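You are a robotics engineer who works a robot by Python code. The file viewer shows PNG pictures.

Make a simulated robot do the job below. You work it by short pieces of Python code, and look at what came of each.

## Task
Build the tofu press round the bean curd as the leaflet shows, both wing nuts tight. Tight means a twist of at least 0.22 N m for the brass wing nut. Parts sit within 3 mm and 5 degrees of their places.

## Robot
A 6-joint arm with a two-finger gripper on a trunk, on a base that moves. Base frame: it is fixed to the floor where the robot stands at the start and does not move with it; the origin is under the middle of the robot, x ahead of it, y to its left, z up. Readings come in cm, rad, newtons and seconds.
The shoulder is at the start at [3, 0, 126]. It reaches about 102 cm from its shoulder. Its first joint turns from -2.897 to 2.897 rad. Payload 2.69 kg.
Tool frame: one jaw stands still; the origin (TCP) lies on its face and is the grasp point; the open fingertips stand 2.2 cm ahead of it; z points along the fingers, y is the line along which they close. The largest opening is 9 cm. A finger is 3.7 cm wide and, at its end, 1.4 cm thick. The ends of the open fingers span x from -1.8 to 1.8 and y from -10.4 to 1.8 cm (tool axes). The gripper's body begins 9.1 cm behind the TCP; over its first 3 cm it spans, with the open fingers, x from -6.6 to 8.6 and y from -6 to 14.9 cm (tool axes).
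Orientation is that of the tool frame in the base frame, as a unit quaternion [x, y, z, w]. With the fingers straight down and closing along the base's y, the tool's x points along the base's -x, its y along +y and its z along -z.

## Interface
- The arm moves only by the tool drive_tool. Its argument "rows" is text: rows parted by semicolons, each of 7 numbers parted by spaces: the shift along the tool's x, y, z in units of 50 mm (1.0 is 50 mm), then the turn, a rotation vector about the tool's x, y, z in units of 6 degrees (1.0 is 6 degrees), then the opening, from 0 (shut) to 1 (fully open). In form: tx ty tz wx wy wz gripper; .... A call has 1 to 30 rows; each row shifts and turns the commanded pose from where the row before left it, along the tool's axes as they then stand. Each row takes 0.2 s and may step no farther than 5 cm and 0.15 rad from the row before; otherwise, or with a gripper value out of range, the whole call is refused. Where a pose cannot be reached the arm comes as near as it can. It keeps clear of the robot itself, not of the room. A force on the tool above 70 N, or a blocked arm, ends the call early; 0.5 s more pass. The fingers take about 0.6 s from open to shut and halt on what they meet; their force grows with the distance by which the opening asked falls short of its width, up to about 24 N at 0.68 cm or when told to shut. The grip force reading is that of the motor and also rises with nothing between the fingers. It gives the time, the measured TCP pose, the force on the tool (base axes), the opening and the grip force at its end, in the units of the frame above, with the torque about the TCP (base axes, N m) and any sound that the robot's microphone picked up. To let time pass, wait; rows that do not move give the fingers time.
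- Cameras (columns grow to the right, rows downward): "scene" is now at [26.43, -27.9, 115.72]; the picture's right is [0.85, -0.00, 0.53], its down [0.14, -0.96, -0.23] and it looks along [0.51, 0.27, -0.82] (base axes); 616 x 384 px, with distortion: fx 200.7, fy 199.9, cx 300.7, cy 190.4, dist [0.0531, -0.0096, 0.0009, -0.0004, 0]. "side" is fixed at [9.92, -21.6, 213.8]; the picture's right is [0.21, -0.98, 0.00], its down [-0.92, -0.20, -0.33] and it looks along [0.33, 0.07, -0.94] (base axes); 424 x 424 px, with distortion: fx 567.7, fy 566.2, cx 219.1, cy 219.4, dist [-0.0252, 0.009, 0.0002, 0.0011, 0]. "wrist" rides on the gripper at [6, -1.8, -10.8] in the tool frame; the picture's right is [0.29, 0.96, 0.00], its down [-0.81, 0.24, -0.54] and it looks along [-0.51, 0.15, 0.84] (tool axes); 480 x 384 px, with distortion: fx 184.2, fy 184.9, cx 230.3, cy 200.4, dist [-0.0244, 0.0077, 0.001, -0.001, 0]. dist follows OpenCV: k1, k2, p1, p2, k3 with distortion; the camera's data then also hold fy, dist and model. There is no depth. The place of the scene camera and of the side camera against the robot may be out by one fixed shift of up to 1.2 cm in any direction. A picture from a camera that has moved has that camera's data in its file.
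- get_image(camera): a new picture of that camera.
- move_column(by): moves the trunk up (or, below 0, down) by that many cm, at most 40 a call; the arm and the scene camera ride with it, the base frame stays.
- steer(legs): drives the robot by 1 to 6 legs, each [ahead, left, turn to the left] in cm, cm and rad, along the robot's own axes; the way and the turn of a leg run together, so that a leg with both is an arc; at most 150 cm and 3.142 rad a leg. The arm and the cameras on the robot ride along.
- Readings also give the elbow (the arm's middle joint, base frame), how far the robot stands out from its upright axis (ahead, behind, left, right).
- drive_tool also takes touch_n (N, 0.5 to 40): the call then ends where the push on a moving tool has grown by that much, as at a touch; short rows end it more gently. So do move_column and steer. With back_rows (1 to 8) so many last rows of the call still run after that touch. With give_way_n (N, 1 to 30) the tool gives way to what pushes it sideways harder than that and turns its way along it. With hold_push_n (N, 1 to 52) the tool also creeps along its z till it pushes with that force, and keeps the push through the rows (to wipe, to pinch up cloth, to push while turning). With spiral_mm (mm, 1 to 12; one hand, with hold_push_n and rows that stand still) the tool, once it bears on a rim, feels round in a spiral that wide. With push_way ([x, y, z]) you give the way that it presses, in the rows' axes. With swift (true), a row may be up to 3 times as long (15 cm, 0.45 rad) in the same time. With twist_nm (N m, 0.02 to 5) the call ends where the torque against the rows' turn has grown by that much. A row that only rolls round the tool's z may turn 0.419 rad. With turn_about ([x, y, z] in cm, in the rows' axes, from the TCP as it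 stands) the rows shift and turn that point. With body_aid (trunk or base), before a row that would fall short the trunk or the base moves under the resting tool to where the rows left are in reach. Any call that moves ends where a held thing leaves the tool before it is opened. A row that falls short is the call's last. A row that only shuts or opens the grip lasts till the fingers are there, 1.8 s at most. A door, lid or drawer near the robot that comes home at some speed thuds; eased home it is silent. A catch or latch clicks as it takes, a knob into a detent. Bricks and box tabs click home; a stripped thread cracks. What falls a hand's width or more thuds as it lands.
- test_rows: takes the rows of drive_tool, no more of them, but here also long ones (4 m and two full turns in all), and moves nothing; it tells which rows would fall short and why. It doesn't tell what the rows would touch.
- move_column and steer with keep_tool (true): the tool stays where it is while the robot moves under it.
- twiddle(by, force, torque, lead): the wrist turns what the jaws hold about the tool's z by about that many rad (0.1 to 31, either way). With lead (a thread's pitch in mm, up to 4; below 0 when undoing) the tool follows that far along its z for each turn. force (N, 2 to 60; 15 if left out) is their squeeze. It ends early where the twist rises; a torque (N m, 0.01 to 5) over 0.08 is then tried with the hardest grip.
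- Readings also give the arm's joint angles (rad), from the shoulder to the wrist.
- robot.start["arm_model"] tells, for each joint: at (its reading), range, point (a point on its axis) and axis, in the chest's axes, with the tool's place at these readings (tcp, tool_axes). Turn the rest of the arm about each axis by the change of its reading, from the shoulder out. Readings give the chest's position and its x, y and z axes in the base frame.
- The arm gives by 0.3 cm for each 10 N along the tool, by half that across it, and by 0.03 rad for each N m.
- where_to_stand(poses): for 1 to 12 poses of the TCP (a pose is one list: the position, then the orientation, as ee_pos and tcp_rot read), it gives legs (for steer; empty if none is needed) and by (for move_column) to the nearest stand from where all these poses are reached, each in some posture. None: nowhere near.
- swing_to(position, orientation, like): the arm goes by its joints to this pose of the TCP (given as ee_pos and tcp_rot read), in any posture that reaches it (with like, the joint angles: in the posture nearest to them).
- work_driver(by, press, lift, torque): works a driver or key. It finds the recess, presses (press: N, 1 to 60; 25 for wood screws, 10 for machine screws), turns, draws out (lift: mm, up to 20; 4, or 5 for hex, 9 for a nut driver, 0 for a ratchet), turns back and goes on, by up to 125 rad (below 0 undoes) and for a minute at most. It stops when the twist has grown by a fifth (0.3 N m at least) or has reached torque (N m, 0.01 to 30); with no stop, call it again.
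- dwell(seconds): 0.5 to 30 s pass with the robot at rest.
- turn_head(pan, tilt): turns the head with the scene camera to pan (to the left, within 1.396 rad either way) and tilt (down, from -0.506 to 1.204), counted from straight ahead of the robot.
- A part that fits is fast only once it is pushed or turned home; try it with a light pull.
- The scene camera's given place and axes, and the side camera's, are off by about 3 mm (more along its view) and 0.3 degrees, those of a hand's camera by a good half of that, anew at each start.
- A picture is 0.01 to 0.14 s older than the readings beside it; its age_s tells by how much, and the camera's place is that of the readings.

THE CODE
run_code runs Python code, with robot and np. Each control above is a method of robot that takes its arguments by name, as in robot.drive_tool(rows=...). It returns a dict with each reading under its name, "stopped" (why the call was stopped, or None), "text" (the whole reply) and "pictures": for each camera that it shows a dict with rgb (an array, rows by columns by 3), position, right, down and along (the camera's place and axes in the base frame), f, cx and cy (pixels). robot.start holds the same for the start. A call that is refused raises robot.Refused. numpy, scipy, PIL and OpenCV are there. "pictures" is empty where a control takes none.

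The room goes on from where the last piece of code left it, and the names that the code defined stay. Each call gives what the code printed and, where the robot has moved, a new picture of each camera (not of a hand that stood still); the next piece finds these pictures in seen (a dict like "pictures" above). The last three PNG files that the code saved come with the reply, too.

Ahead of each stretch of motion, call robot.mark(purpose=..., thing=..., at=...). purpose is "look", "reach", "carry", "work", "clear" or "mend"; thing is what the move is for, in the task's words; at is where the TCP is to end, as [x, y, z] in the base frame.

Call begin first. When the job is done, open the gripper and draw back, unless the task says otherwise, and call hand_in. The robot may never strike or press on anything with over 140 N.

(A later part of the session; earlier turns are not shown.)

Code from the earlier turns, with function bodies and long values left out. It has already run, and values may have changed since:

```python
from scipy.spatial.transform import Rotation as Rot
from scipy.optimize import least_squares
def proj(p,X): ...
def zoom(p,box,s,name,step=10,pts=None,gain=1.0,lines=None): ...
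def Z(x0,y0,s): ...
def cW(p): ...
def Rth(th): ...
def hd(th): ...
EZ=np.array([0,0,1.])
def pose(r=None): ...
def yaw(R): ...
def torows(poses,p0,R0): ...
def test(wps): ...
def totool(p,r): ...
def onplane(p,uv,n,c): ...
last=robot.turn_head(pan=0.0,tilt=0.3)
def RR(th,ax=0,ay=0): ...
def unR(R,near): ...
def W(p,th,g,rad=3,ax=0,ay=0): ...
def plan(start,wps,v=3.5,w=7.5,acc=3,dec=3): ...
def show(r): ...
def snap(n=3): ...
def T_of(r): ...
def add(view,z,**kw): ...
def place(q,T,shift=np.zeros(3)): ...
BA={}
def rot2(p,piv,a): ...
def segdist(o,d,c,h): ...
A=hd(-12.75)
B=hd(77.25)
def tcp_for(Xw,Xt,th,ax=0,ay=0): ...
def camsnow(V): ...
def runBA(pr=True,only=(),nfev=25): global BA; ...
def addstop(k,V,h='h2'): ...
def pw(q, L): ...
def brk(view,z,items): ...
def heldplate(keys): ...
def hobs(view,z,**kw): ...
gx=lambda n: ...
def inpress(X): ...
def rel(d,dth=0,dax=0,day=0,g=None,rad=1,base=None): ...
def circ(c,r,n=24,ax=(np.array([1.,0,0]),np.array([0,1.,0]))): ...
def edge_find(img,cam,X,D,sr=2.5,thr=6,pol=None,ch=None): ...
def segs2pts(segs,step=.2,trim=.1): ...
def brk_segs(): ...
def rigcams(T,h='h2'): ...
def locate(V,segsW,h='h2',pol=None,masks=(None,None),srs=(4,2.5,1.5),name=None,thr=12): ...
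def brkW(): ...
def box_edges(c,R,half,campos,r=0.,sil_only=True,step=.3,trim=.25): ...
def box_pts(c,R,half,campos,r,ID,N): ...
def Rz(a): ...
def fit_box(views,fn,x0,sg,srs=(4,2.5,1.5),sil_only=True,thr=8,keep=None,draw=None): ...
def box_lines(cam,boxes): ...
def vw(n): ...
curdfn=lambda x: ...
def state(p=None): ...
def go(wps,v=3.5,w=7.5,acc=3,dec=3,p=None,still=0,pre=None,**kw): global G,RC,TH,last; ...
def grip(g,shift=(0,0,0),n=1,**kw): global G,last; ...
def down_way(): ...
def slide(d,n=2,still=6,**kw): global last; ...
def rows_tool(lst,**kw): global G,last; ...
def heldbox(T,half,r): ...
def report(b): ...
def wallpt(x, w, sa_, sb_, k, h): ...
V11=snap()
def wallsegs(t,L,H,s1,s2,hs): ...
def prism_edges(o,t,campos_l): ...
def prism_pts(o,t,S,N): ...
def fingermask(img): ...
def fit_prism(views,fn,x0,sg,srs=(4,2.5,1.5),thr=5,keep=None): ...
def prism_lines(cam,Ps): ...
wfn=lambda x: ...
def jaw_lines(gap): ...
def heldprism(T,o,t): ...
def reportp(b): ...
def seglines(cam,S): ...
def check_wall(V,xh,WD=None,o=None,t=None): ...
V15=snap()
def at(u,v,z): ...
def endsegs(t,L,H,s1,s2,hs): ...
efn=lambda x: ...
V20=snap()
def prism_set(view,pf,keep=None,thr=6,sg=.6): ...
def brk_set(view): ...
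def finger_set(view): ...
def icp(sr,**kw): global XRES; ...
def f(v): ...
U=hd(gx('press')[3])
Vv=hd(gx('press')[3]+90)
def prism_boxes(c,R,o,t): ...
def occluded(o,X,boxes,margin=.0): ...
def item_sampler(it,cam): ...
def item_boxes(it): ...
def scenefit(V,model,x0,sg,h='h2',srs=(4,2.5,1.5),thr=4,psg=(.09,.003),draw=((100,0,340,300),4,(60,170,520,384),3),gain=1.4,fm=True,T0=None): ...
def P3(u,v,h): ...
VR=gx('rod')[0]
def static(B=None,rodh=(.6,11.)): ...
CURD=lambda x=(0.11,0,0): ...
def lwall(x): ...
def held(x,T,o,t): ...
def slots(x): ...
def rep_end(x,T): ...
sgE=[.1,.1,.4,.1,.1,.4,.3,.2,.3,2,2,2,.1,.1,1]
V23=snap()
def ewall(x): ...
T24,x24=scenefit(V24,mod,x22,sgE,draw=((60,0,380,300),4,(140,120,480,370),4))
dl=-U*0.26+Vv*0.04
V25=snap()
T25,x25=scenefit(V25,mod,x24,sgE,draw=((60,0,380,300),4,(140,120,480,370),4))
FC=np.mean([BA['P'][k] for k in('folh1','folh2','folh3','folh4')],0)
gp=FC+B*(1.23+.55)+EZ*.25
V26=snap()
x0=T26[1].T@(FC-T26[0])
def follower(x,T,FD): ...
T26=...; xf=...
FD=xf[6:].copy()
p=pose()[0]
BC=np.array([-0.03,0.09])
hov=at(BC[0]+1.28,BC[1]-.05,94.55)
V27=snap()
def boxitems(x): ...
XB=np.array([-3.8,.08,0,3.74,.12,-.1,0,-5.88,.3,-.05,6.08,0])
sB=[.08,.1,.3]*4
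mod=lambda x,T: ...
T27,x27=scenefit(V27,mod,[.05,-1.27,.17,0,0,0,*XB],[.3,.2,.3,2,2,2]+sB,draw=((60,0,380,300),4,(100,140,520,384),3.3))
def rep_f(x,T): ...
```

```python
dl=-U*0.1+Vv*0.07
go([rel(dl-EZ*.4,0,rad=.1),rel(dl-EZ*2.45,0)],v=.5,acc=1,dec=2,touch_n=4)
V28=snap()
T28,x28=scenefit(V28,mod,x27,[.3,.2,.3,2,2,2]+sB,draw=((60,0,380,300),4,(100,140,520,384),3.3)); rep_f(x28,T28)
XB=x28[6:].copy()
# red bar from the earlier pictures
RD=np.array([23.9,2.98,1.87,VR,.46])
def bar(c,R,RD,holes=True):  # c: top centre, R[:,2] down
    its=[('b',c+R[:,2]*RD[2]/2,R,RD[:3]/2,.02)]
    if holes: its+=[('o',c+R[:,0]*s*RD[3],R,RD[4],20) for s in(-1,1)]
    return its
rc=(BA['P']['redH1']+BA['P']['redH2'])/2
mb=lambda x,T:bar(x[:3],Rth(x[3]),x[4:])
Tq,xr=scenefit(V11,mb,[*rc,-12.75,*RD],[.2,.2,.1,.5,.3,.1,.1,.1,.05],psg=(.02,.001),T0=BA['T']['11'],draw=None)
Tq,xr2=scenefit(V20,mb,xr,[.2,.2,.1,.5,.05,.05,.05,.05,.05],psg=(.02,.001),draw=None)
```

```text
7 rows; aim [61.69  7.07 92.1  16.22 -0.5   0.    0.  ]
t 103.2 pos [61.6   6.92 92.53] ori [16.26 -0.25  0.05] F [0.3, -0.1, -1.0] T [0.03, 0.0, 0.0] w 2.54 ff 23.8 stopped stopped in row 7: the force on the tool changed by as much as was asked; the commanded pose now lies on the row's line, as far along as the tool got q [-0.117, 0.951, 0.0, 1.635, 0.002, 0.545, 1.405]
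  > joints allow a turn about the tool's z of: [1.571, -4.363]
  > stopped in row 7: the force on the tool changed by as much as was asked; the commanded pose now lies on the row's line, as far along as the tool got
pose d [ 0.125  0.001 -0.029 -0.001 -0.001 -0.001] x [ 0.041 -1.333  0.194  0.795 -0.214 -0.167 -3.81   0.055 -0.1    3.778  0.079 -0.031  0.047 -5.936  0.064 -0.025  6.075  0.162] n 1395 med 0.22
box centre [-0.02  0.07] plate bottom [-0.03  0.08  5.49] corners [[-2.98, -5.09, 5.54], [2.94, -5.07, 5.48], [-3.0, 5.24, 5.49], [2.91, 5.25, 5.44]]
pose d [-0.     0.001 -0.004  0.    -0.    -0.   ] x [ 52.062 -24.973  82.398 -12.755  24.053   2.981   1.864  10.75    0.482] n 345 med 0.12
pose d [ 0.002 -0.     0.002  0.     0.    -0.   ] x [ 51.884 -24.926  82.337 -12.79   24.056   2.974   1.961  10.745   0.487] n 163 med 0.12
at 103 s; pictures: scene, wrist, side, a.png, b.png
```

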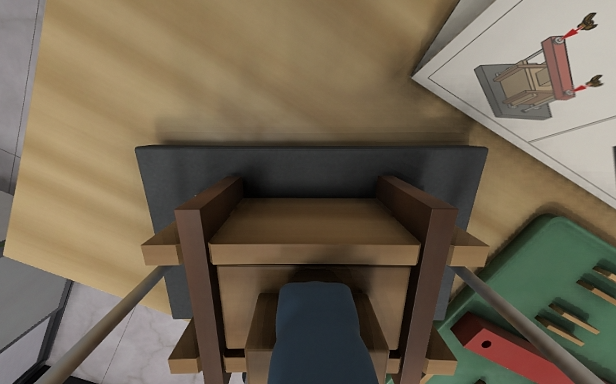

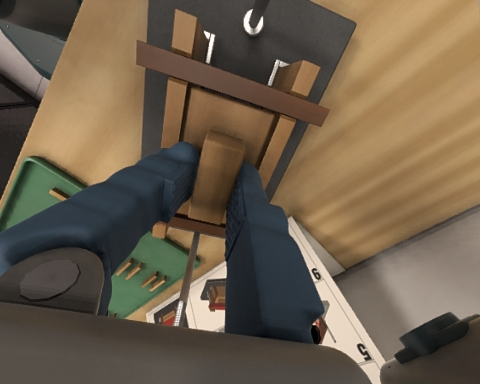

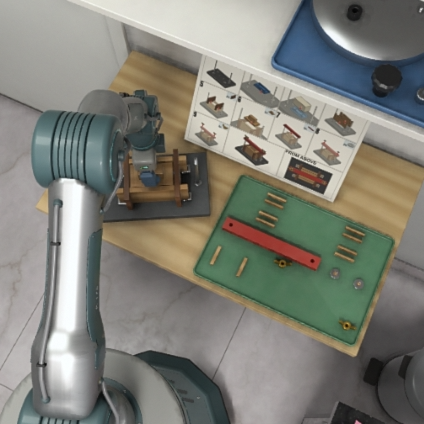

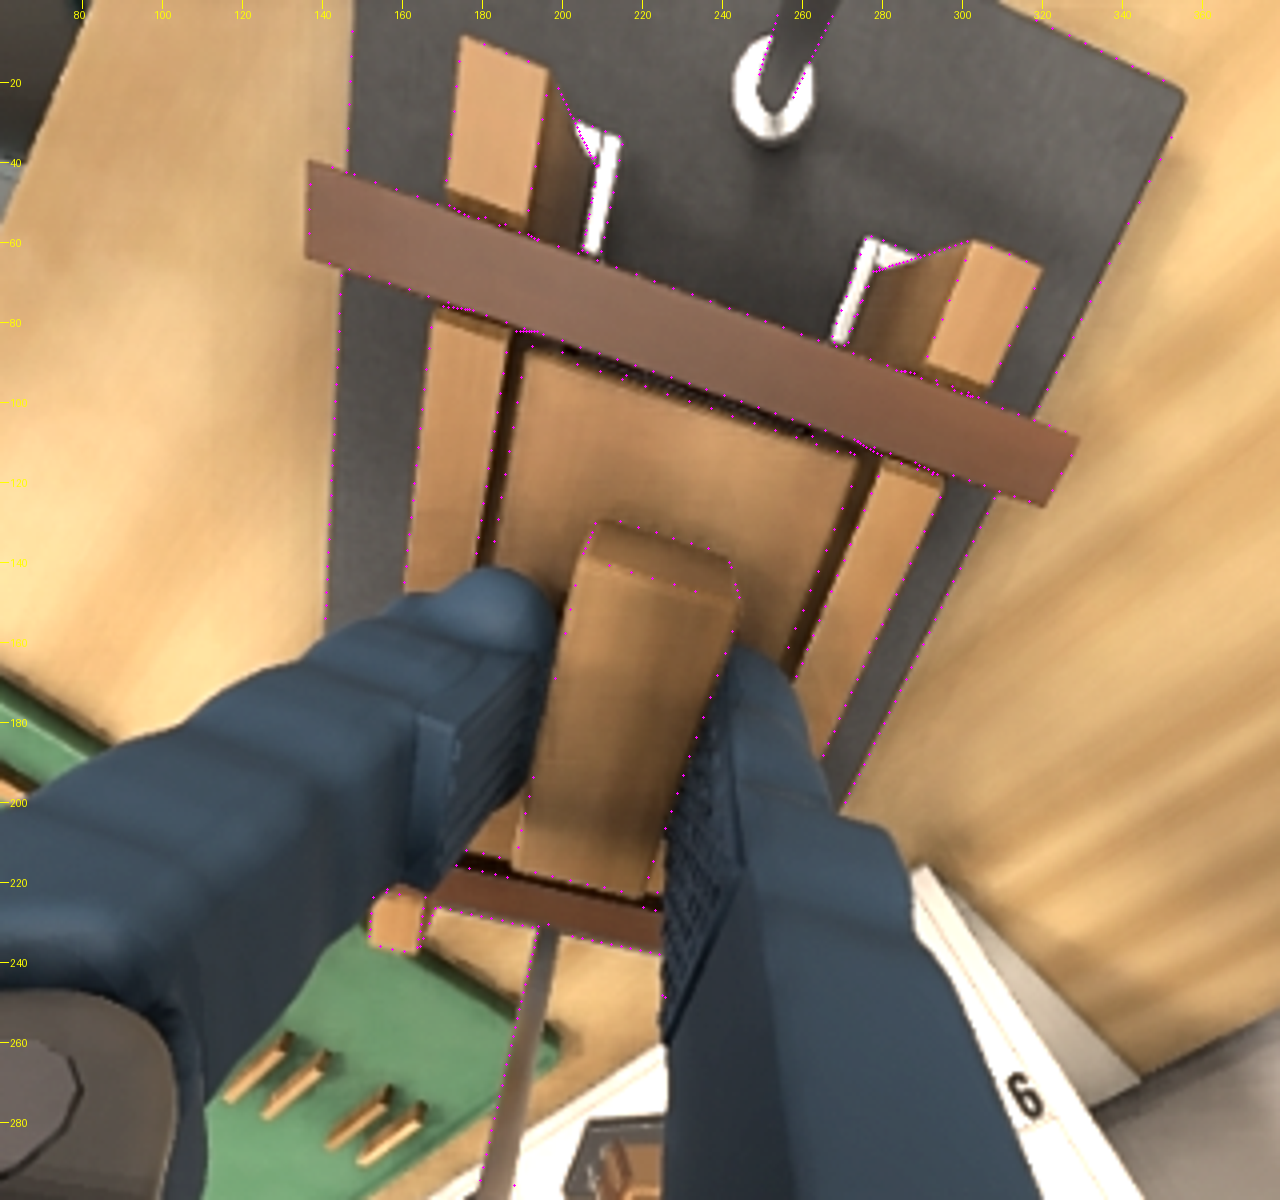

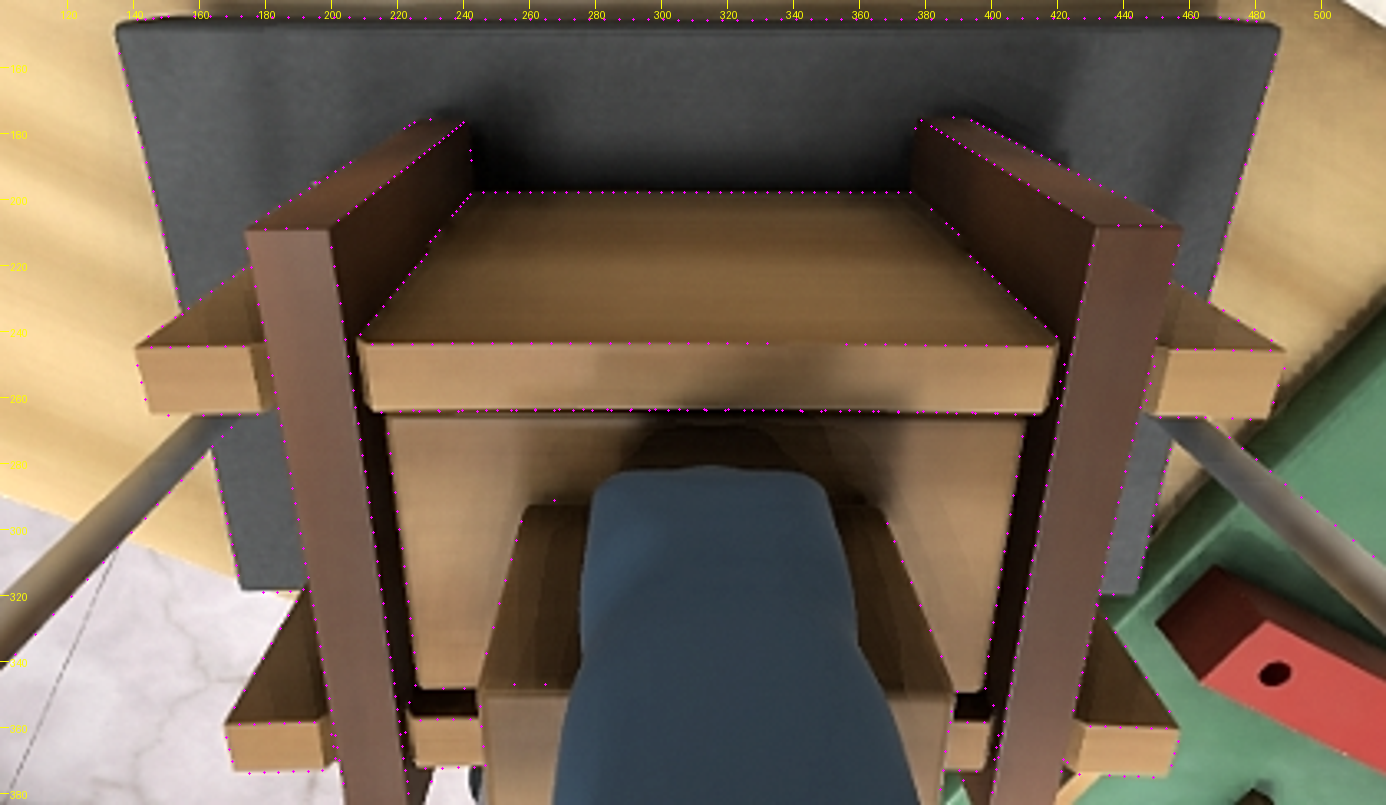

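```python
zoom(V26['scene'],(380,15,475,165),8,'a.png',gain=1.9,step=10)
zoom(V15['scene'],(50,0,180,70),9,'b.png',gain=1.7,step=10)
zoom(V26['wrist'],(60,80,150,135),12,'c.png',gain=1.5,step=10)
```

```text
at 103 s; pictures: a.png, b.png, c.png
```

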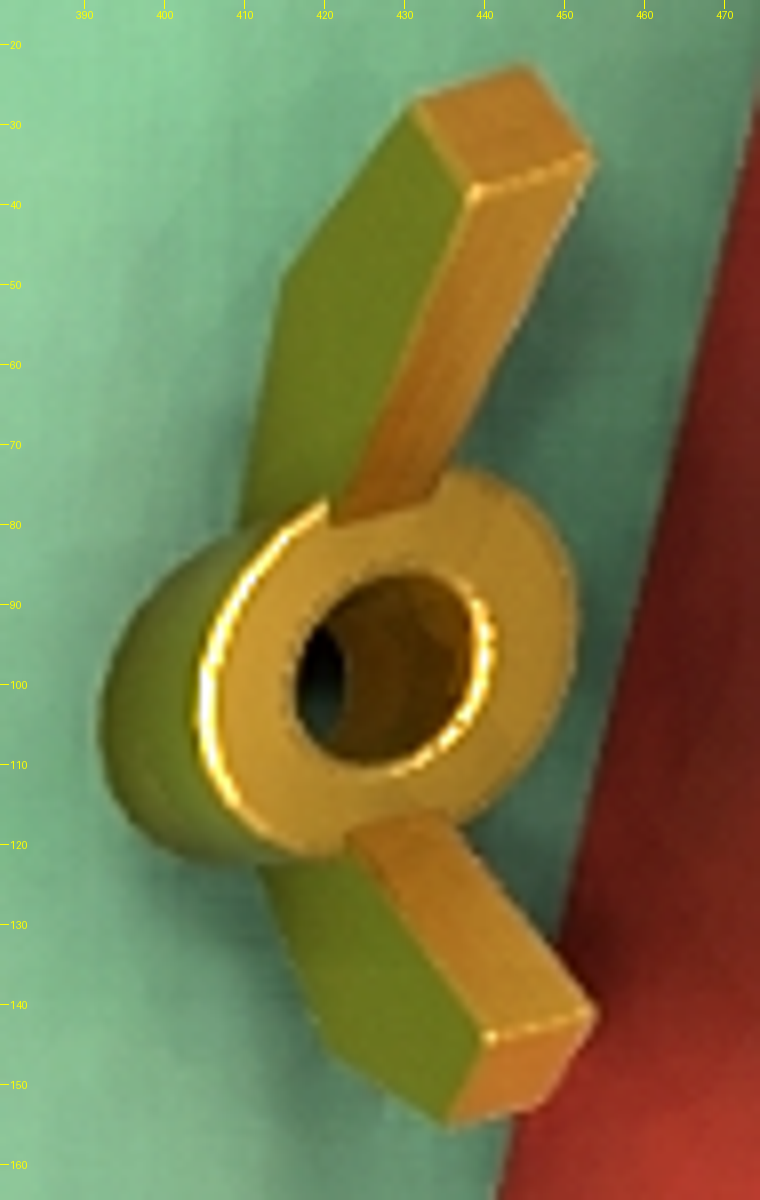

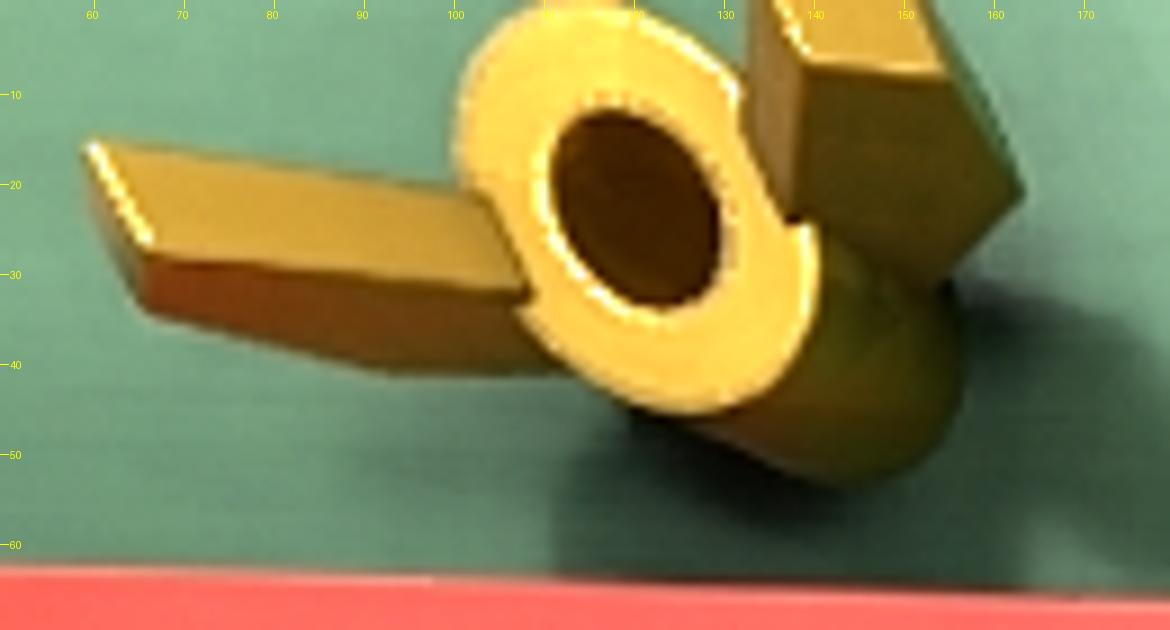

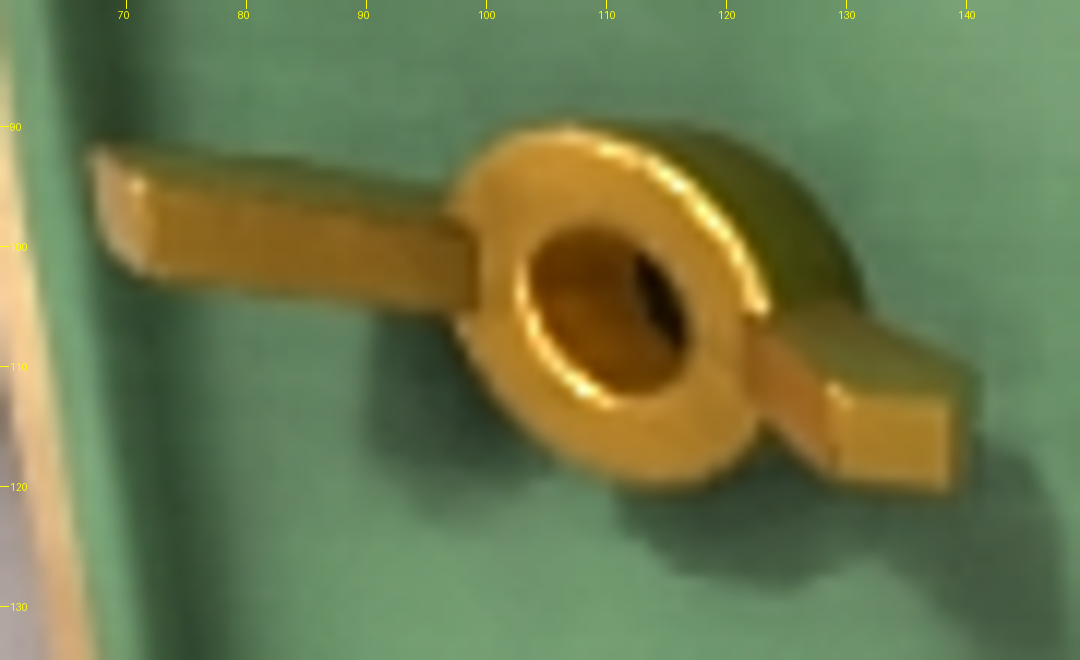

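```python
fo=lambda x,T:follower(x,T,FD)
c26w,c26s=rigcams(pose(V26['r'])); c15w,c15s=rigcams(pose(V15['r']))
def npt(x,n,sw,sf,k):
    c=np.r_[x[3*n:3*n+2],x[6]]; a=x[3*n+2]; r,z=x[8+2*k:10+2*k]
    return c+hd(a)*sw*r+hd(a-90)*sf*x[7]/2+EZ*z
za=Z(380,15,8);zb=Z(50,0,9);zc=Z(60,80,12)
ob=[(c26s,za,0,1,-1,k,xy) for k,xy in enumerate([(328,525),(473,193),(411,100),(282,277)])]+[(c26s,za,0,1,1,k,xy) for k,xy in enumerate([(437,495),(597,157),(527,62)])]
ob+=[(c26s,za,0,-1,-1,k,xy) for k,xy in enumerate([(345,833),(488,1038),(446,1128),(325,1050)])]+[(c26s,za,0,-1,1,k,xy) for k,xy in enumerate([(445,812),(598,1013),(540,1107)])]
ob+=[(c15s,zb,0,-1,1,k,xy) for k,xy in enumerate([(530,295),(147,250),(142,313),(380,375)])]+[(c15s,zb,0,-1,-1,k,xy) for k,xy in enumerate([(485,193),(88,142)])]+[(c15s,zb,0,1,1,k,xy) for k,xy in enumerate([(790,222),(808,65),(950,75),(1027,190)])]
ob+=[(c26w,zc,1,1,-1,k,xy) for k,xy in enumerate([(750,312),(832,392),(952,400),(980,370)])]+[(c26w,zc,1,1,1,1,(832,485)),(c26w,zc,1,1,1,2,(952,494))]+[(c26w,zc,1,-1,-1,k,xy) for k,xy in enumerate([(475,225),(137,182),(93,148)])]+[(c26w,zc,1,-1,1,k,xy) for k,xy in enumerate([(478,315),(142,276)])]
def f(x):
    r=[proj(c,npt(x,n,sw,sf,k)+(x[16:19] if c is c15s else 0))[0]-z(*xy) for c,z,n,sw,sf,k,xy in ob]
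    r+=[proj(c26s,np.r_[x[0:2],x[6]])[0]-za(392,672),proj(c15s,np.r_[x[0:2],x[6]]+x[16:19])[0]-zb(634,212),proj(c26w,np.r_[x[3:5],x[6]])[0]-zc(607,313),[x[9]*20],x[16:19]*5]
    return np.concatenate(r)
s=least_squares(f,[47.7,-28.5,90,36.2,-45.9,77,81.6,.5,.75,0,1.9,.9,2.2,.6,1.6,-.2,0,0,0],loss='soft_l1',f_scale=.5); XN=s.x; print(np.round(XN,2),np.round(np.abs(s.fun).max(),1))
WING=[(XN[8],0),tuple(XN[10:12]),tuple(XN[12:14]),tuple(XN[14:16]),(.85,-.7)]
def nut(c,R,ND):  # c: hub top centre, R: x along the wings, z up. ND: hub r, hole r, hub height
    its=[('o',c,R,ND[0],28),('o',c,R,ND[1],18),('o',c-R[:,2]*ND[2],R,ND[0],28)]
    for sgn in(1,-1):
        Rr=R@np.diag([sgn,sgn,1.]); X=[];D=[]
        for sf in(-1,1):
            for a,b in zip(WING[:3],WING[1:4]):
                x_,d_=segs2pts([((a[0],sf*XN[7]/2,a[1]),(b[0],sf*XN[7]/2,b[1]))],.15,.08); X.append(x_);D.append(d_)
        for k in(1,2):
            x_,d_=segs2pts([((WING[k][0],-XN[7]/2,WING[k][1]),(WING[k][0],XN[7]/2,WING[k][1]))],.12,.08); X.append(x_);D.append(d_)
        its.append(('e',c+np.vstack(X)@Rr.T,np.vstack(D)@Rr.T))
    return its
def nutlines(cam,c,R,ND):
    L=[proj(cam,circ(c,ND[0],32,(R[:,0],R[:,1]))),proj(cam,circ(c,ND[1],32,(R[:,0],R[:,1]))),proj(cam,circ(c-R[:,2]*ND[2],ND[0],32,(R[:,0],R[:,1])))]
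    for sgn in(1,-1):
        for sf in(-1,1): L.append(proj(cam,[c+R@np.array([sgn*r,sf*XN[7]/2,z]) for r,z in WING]))
    return L
T,ND=scenefit(V26,lambda x,T:nut(np.r_[XN[0:2],XN[6]],Rz(XN[2]),x)+nut(np.r_[XN[3:5],XN[6]],Rz(XN[5]),x),[.92,.47,1.15],[.1,.1,.2],psg=(.01,.0005),draw=None)
zoom(V26['scene'],(380,15,475,165),8,'a.png',gain=1.9,lines=nutlines(c26s,np.r_[XN[0:2],XN[6]],Rz(XN[2]),ND))
zoom(V26['scene'],(395,295,475,384),12,'b.png',gain=1.9)
zoom(V23['wrist'],(70,90,130,195),10,'c.png',gain=1.0)
```

```text
[ 47.64 -28.57  91.56  36.13 -45.96  77.21  81.47   0.47   0.74  -0.01   1.73   1.06   2.2    0.69   1.9   -0.31   0.08  -0.03  -0.11] 1.0
pose d [ 0.006 -0.     0.    -0.     0.    -0.   ] x [0.903 0.436 1.178] n 364 med 0.26
at 103 s; pictures: a.png, b.png, c.png
```

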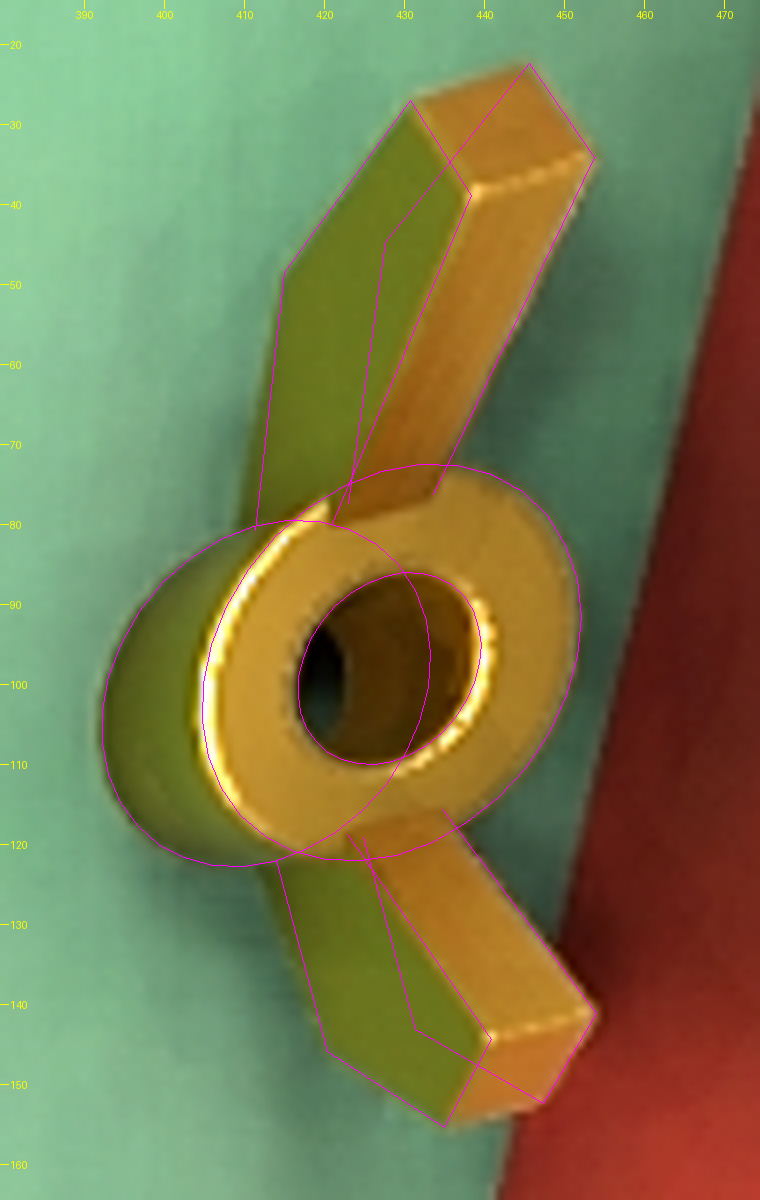

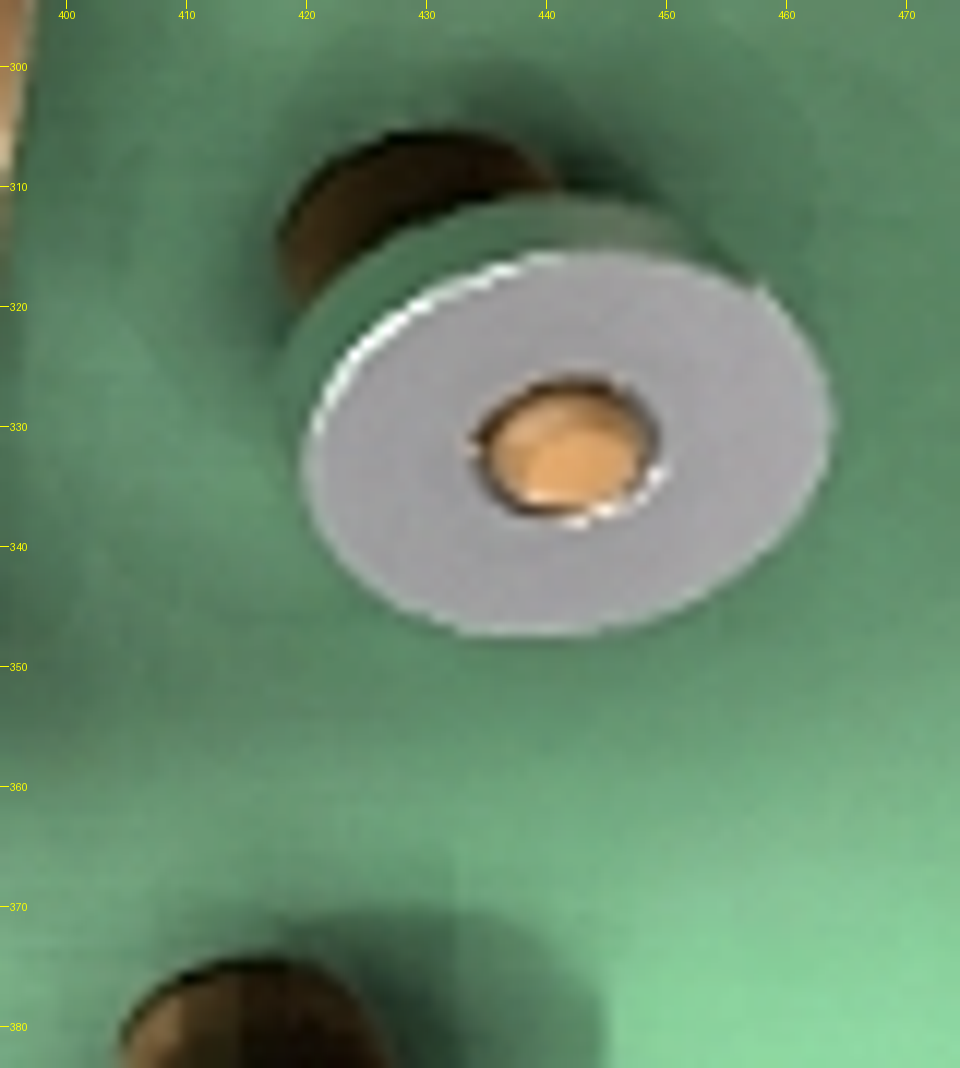

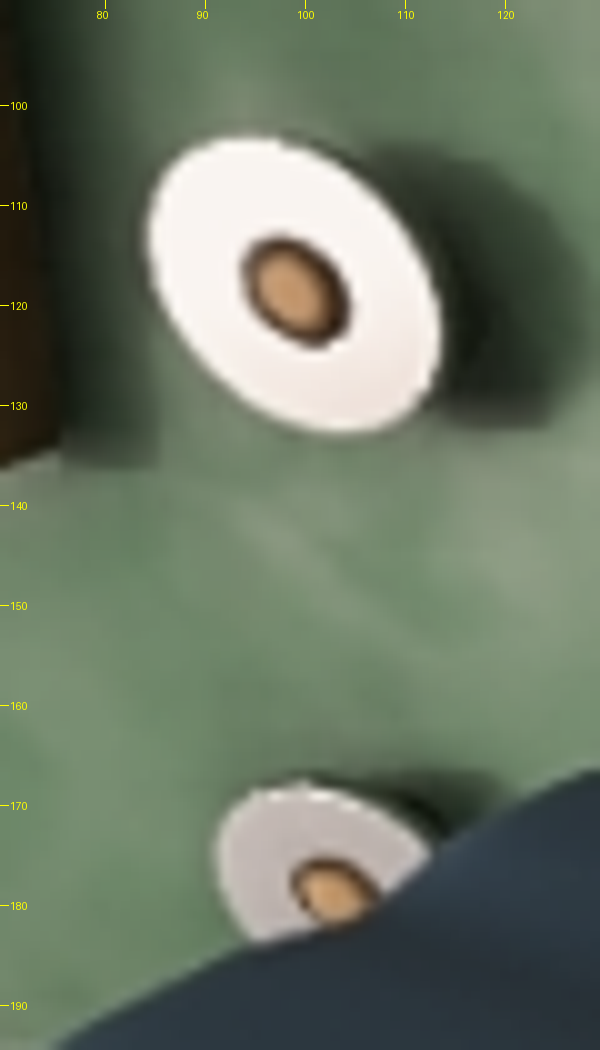

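```python
RD=np.array([24.05,2.98,1.9,10.75,.485]); rc=np.array([51.98,-24.95,82.37])
gp=rc+A*(1.49+.5)+B*.7+EZ*.75
robot.mark(purpose="clear",thing="follower (wooden lid)",at=[62,7,96])
grip(3.4)
robot.mark(purpose="reach",thing="red bar",at=[float(x) for x in gp])
p=T28[0]
go([W(p+U*.3+EZ*.7,16.2,3.6,.3),W(p+U*.3+EZ*4,16.2,3.8,1.5),W(at(-8.5,-1.5,96.3),10,4.1,5),W(gp+EZ*8-A*1+B*2,-10,4.1,4),W(gp+EZ*3,-12.75,4.1,2),W(gp,-12.75,4.1)],p=p,v=3.6,acc=4,dec=4)
V29=snap()
def hbar(x,T):
    p,R=T; return bar(p+R@x[:3],R@Rot.from_rotvec(np.radians(x[3:6])).as_matrix(),RD)
T29=pose(); x0=T29[1].T@(rc-T29[0]); print(x0)
T29,xr=scenefit(V29,hbar,[*x0,0,0,0],[.3,.3,.3,1,1,2],draw=((100,0,340,300),4,(0,200,616,384),2.4))
```

```text
t 103.7 pos [61.59  6.86 92.44] ori [16.26 -0.25  0.05] F [-0.4, -0.1, 0.3] T [0.03, 0.05, -0.01] w 3.41 ff 0.1 stopped None q [-0.117, 0.953, 0.0, 1.634, 0.0, 0.546, 1.403]
  > mean force: [-0.34, 0.13, -0.24]
  > joints allow a turn about the tool's z of: [1.571, -4.363]
17 rows; aim [ 54.08 -24.71  83.12 -12.75   0.     0.     4.1 ]
t 108.1 pos [ 53.8  -24.8   83.14] ori [-12.91   0.14  -0.18] F [0.0, 0.1, 0.4] T [-0.03, -0.02, 0.02] w 4.16 ff 0.0 stopped None q [0.452, 1.117, 0.0, 1.63, -0.009, 0.394, 1.354]
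  > joints allow a turn about the tool's z of: [1.571, -4.363]
[-0.55050768 -1.73852466  0.77606268]
pose d [ 0.  0.  0. -0.  0. -0.] x [-0.551 -1.922  0.814 -0.341  0.148 -0.2  ] n 232 med 0.12
at 108 s; pictures: scene, wrist, side, a.png, b.png
```

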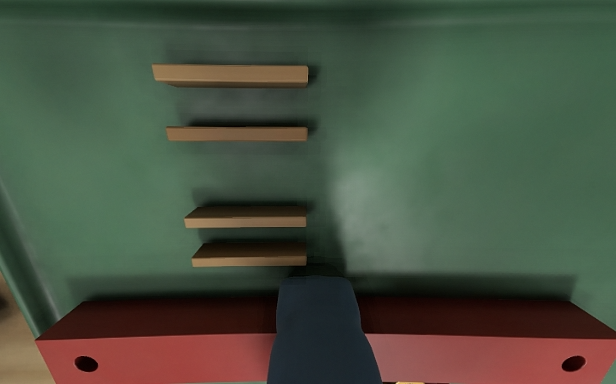

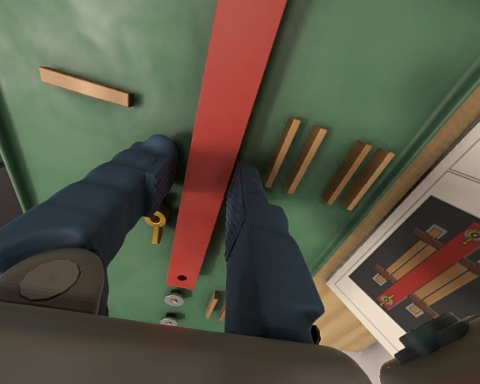

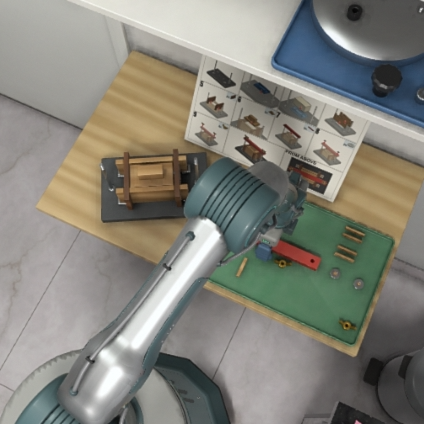

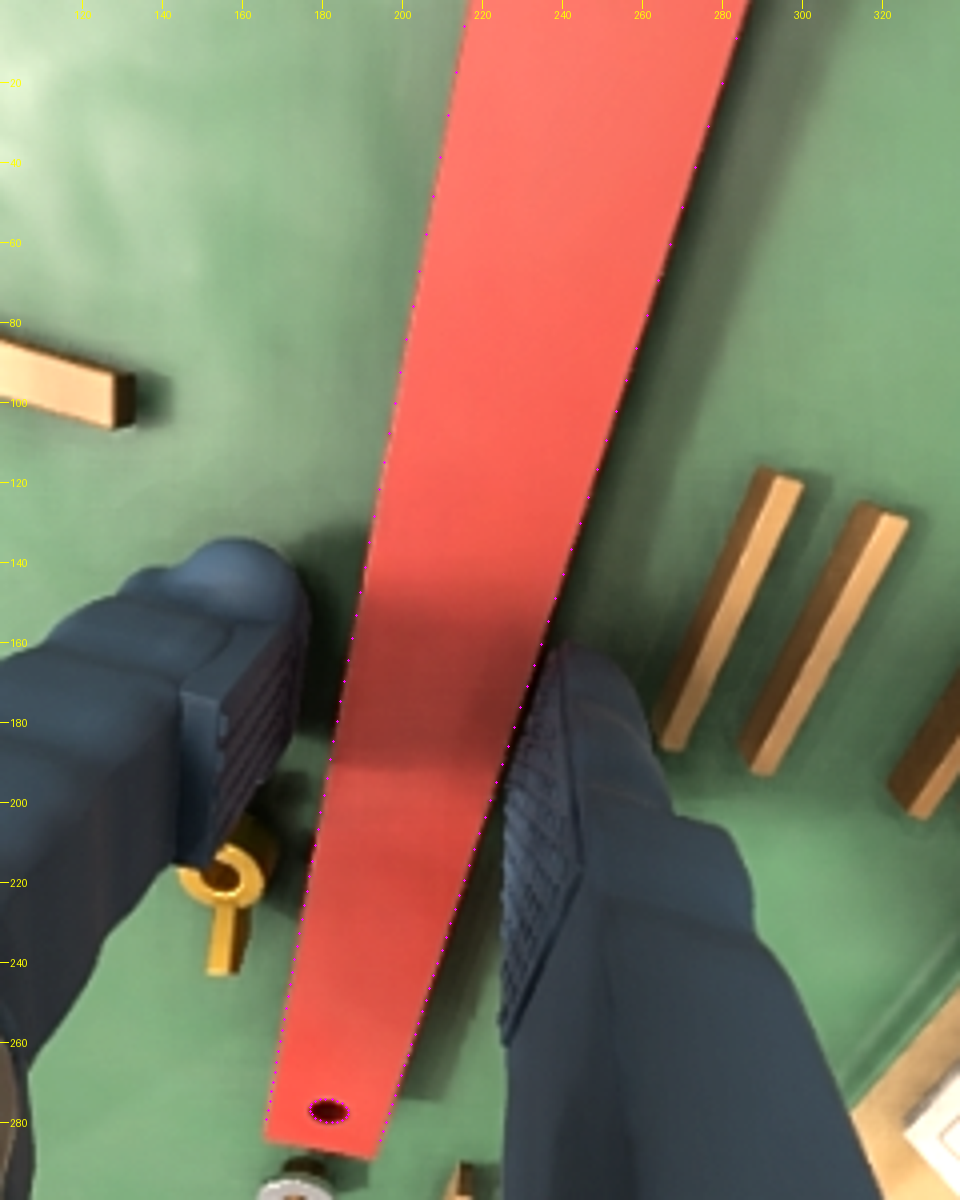

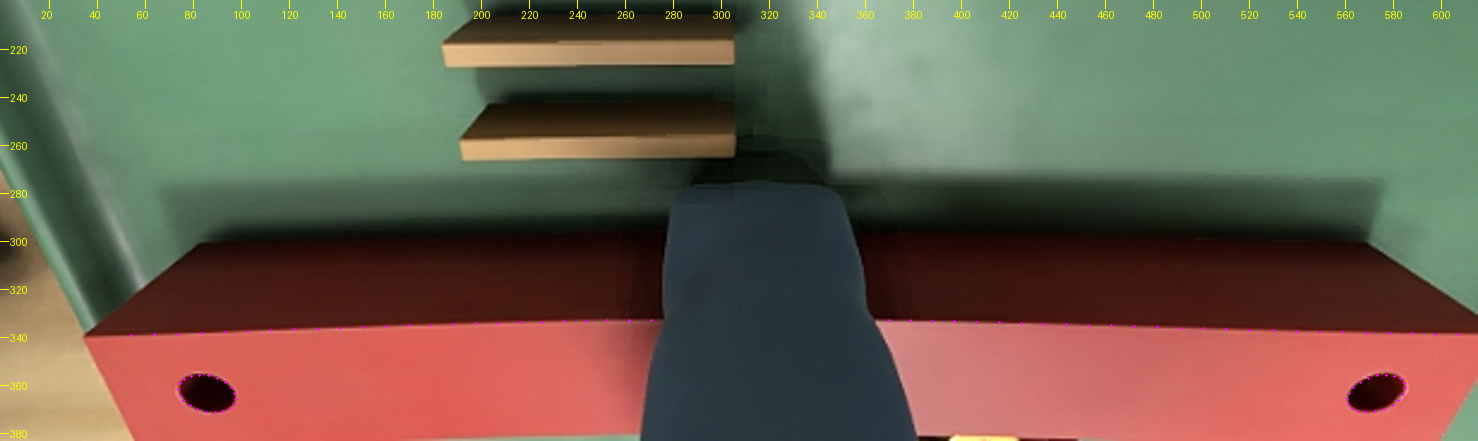

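```python
rows_tool([((0,-.22,.22),3.7),((0,-.16,.12),3.4),((0,0,0),0)])
assert 2.7<last['grip_width']<3.1
p=pose()[0]
hov=at(1.54,.55,99.65)
robot.mark(purpose="carry",thing="red bar",at=[*map(float,hov[:2]),94.6])
go([W(p+EZ*6,-12.75,0,3),W([51,-19,97],-6,0,5),W([56,-1,100.5],12,0,6),W(hov+EZ*.7-U*1.2,16.22,0,1),W(hov,16.22,0)],v=3.3,dec=4)
V30=snap()
XF=np.array([-.03,.08,5.42])
def folstatic(): return follower(np.zeros(6),(P3(XF[0],XF[1],XF[2]+FD[2]+FD[5]),Rth(16.22)),FD)
def built(): return static(rodh=(.6,11.))+[('c',P3(0,s*VR,11.6),P3(0,s*VR,13.7),.41) for s in(-1,1)]+boxitems(XB)+folstatic()
mod=lambda x,T:built()+hbar(x,T)
T30,x30=scenefit(V30,mod,[-.55,-1.55,.46,.5,0,0],[.3,.2,.3,2,2,2],draw=((60,0,380,300),4,(0,100,616,384),2.4))
def rep_b(x,T):
    it=hbar(x,T); R=it[0][2]
    print('hole bottoms',np.round(inpress([i[1]+R[:,2]*RD[2] for i in it[1:]])-[[0,-VR,0],[0,VR,0]],3).tolist(),'hole tops',np.round(inpress([i[1] for i in it[1:]])-[[0,-VR,0],[0,VR,0]],3).tolist())
rep_b(x30,T30)
```

```text
t 109.3 pos [ 53.49 -24.53  82.82] ori [-12.91   0.3   -0.2 ] F [0.2, 0.1, 1.0] T [0.12, -0.03, 0.04] w 2.93 ff 23.7 stopped None q [0.452, 1.121, 0.0, 1.639, -0.009, 0.382, 1.351]
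  > joints allow a turn about the tool's z of: [1.571, -4.363]
17 rows; aim [61.79  7.45 99.65 16.22  0.    0.    0.  ]
t 113.9 pos [61.91  7.34 99.57] ori [16.01 -0.09  0.07] F [0.0, -0.4, 0.0] T [0.04, -0.03, -0.01] w 2.93 ff 24.1 stopped None q [-0.122, 0.827, 0.0, 1.644, 0.002, 0.667, 1.412]
  > joints allow a turn about the tool's z of: [1.571, -4.363]
pose d [ 0.142 -0.136  0.042 -0.     0.    -0.001] x [-0.625 -1.552  0.467 -1.018  0.155 -0.113] n 1519 med 0.24
hole bottoms [[0.18, -0.347, 14.489], [0.237, -0.392, 14.565]] hole tops [[0.144, -0.354, 16.389], [0.201, -0.399, 16.464]]
at 114 s; pictures: scene, wrist, side, a.png, b.png
```

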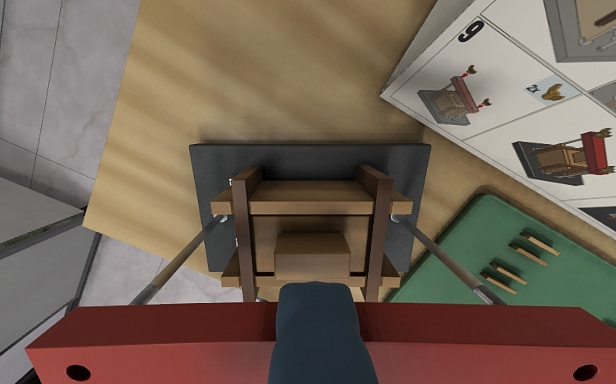

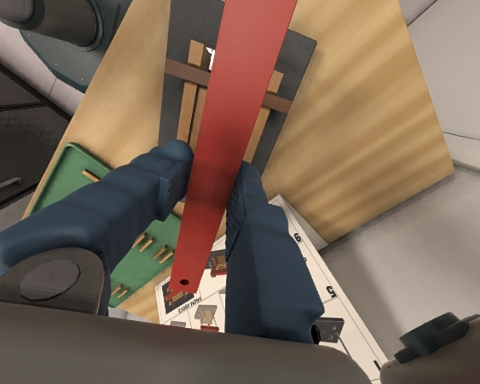

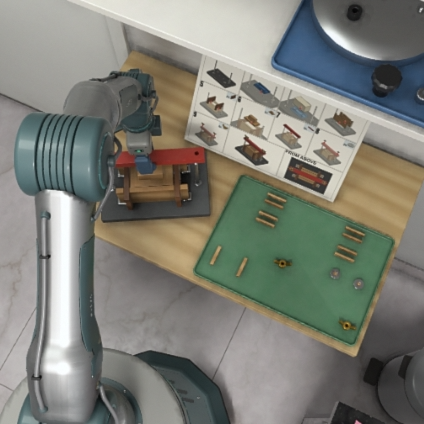

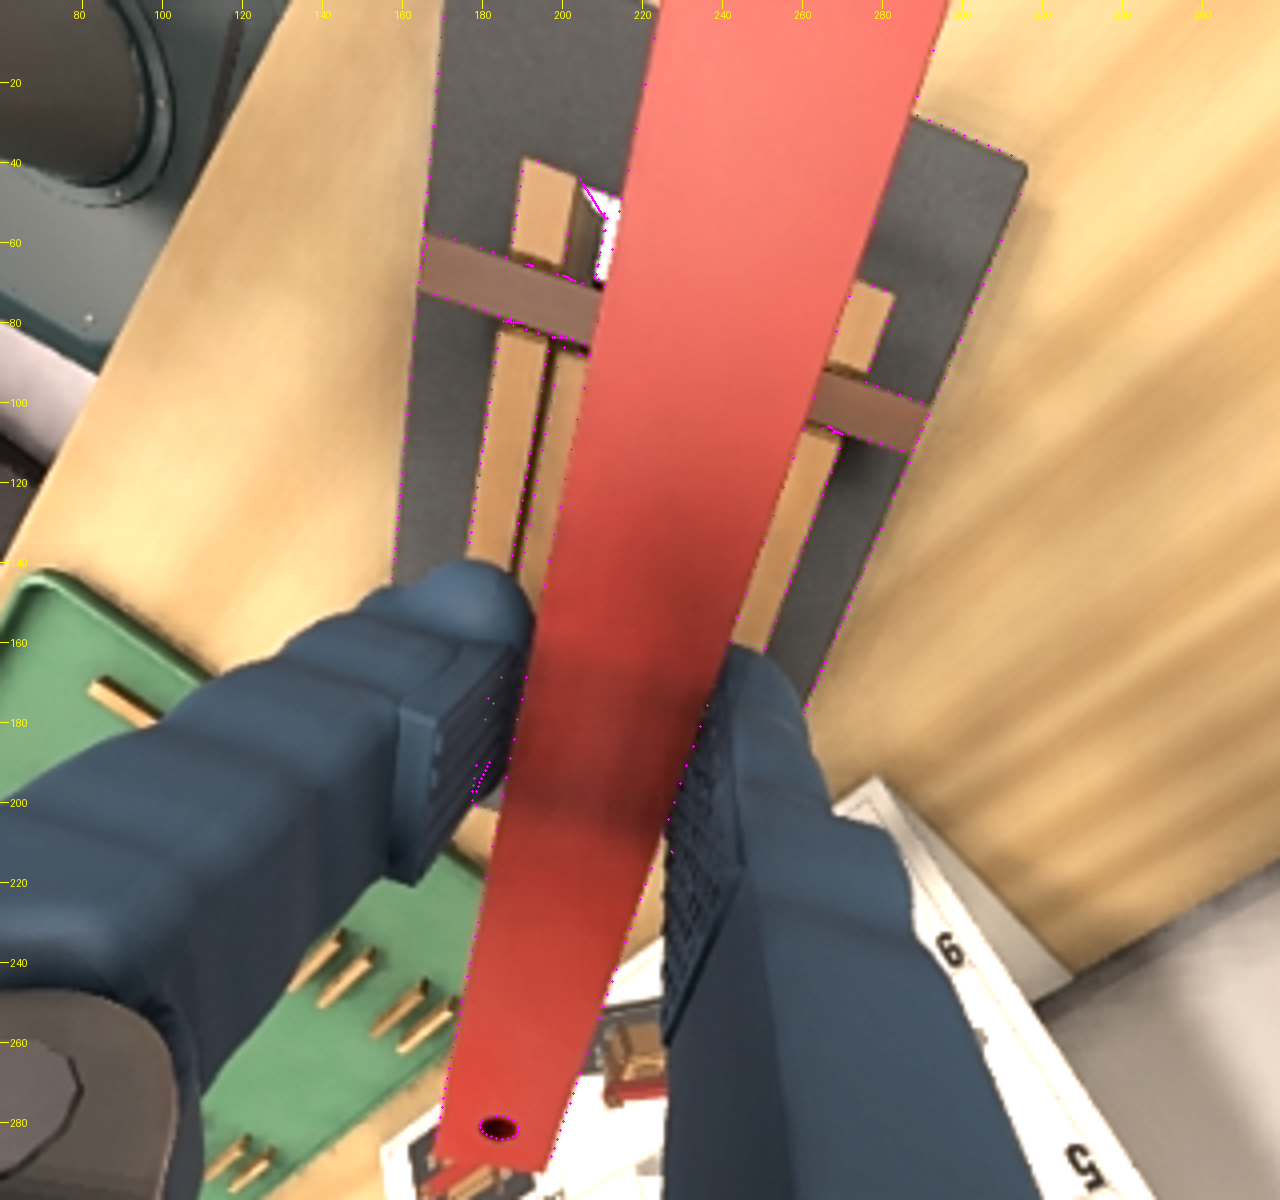

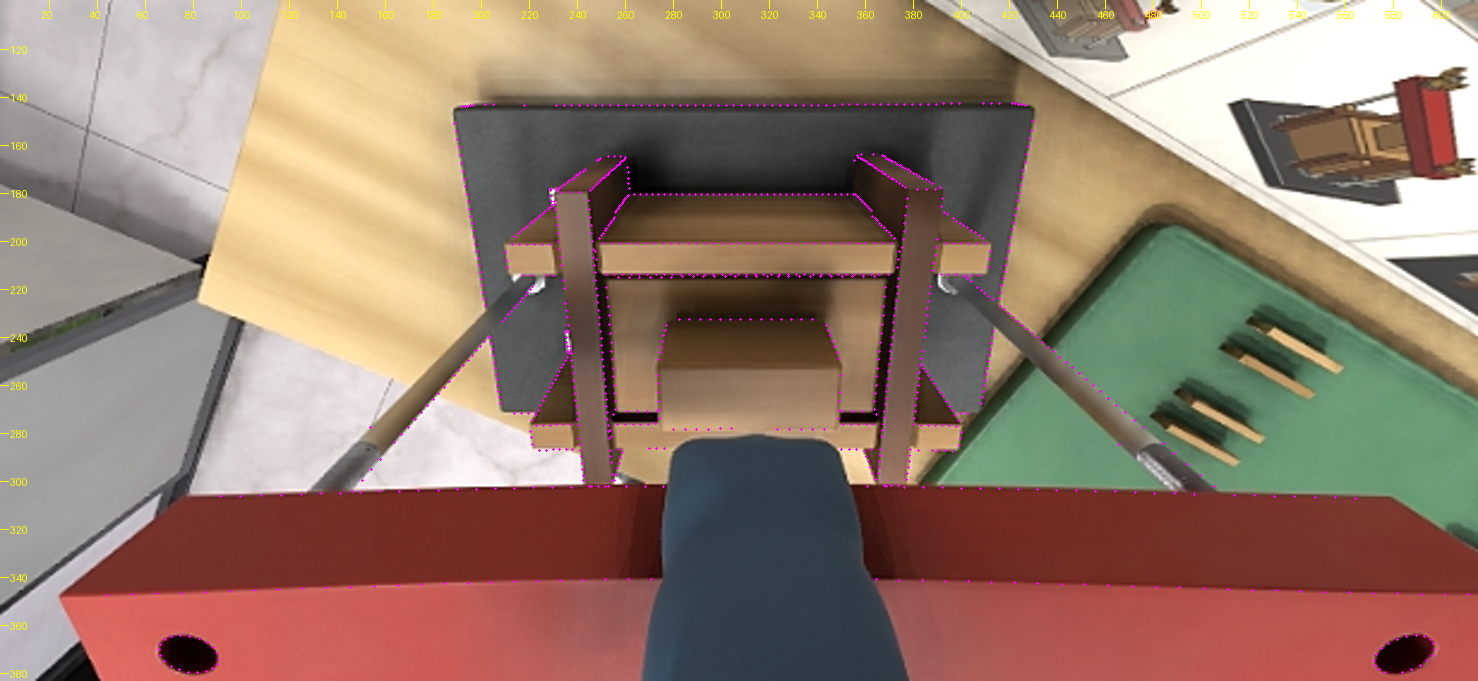

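```python
dl=-U*0.17+Vv*0.37
go([rel(dl-EZ*.15,.15,dax=1,rad=.01)],v=.3,acc=1,dec=1)
V31=snap()
T31,x31=scenefit(V31,mod,x30,[.3,.2,.3,2,2,2],draw=((60,0,380,300),4,(0,100,616,384),2.4)); rep_b(x31,T31)
```

```text
3 rows; aim [61.64  7.65 99.42 16.37  1.    0.    0.  ]
t 114.8 pos [61.69  7.55 99.41] ori [16.1   1.24 -0.07] F [0.1, 0.5, -1.3] T [-0.02, -0.03, 0.01] w 2.93 ff 24.1 stopped None q [-0.131, 0.834, 0.0, 1.635, -0.003, 0.688, 1.424]
  > joints allow a turn about the tool's z of: [1.571, -4.363]
pose d [ 0.115  0.042 -0.009  0.002 -0.001 -0.003] x [-0.703 -1.567  0.514 -2.434  0.097 -0.166] n 1591 med 0.2
hole bottoms [[0.04, 0.015, 14.277], [0.083, -0.03, 14.326]] hole tops [[-0.003, 0.01, 16.177], [0.039, -0.035, 16.226]]
at 115 s; pictures: scene, wrist, side, a.png, b.png
```

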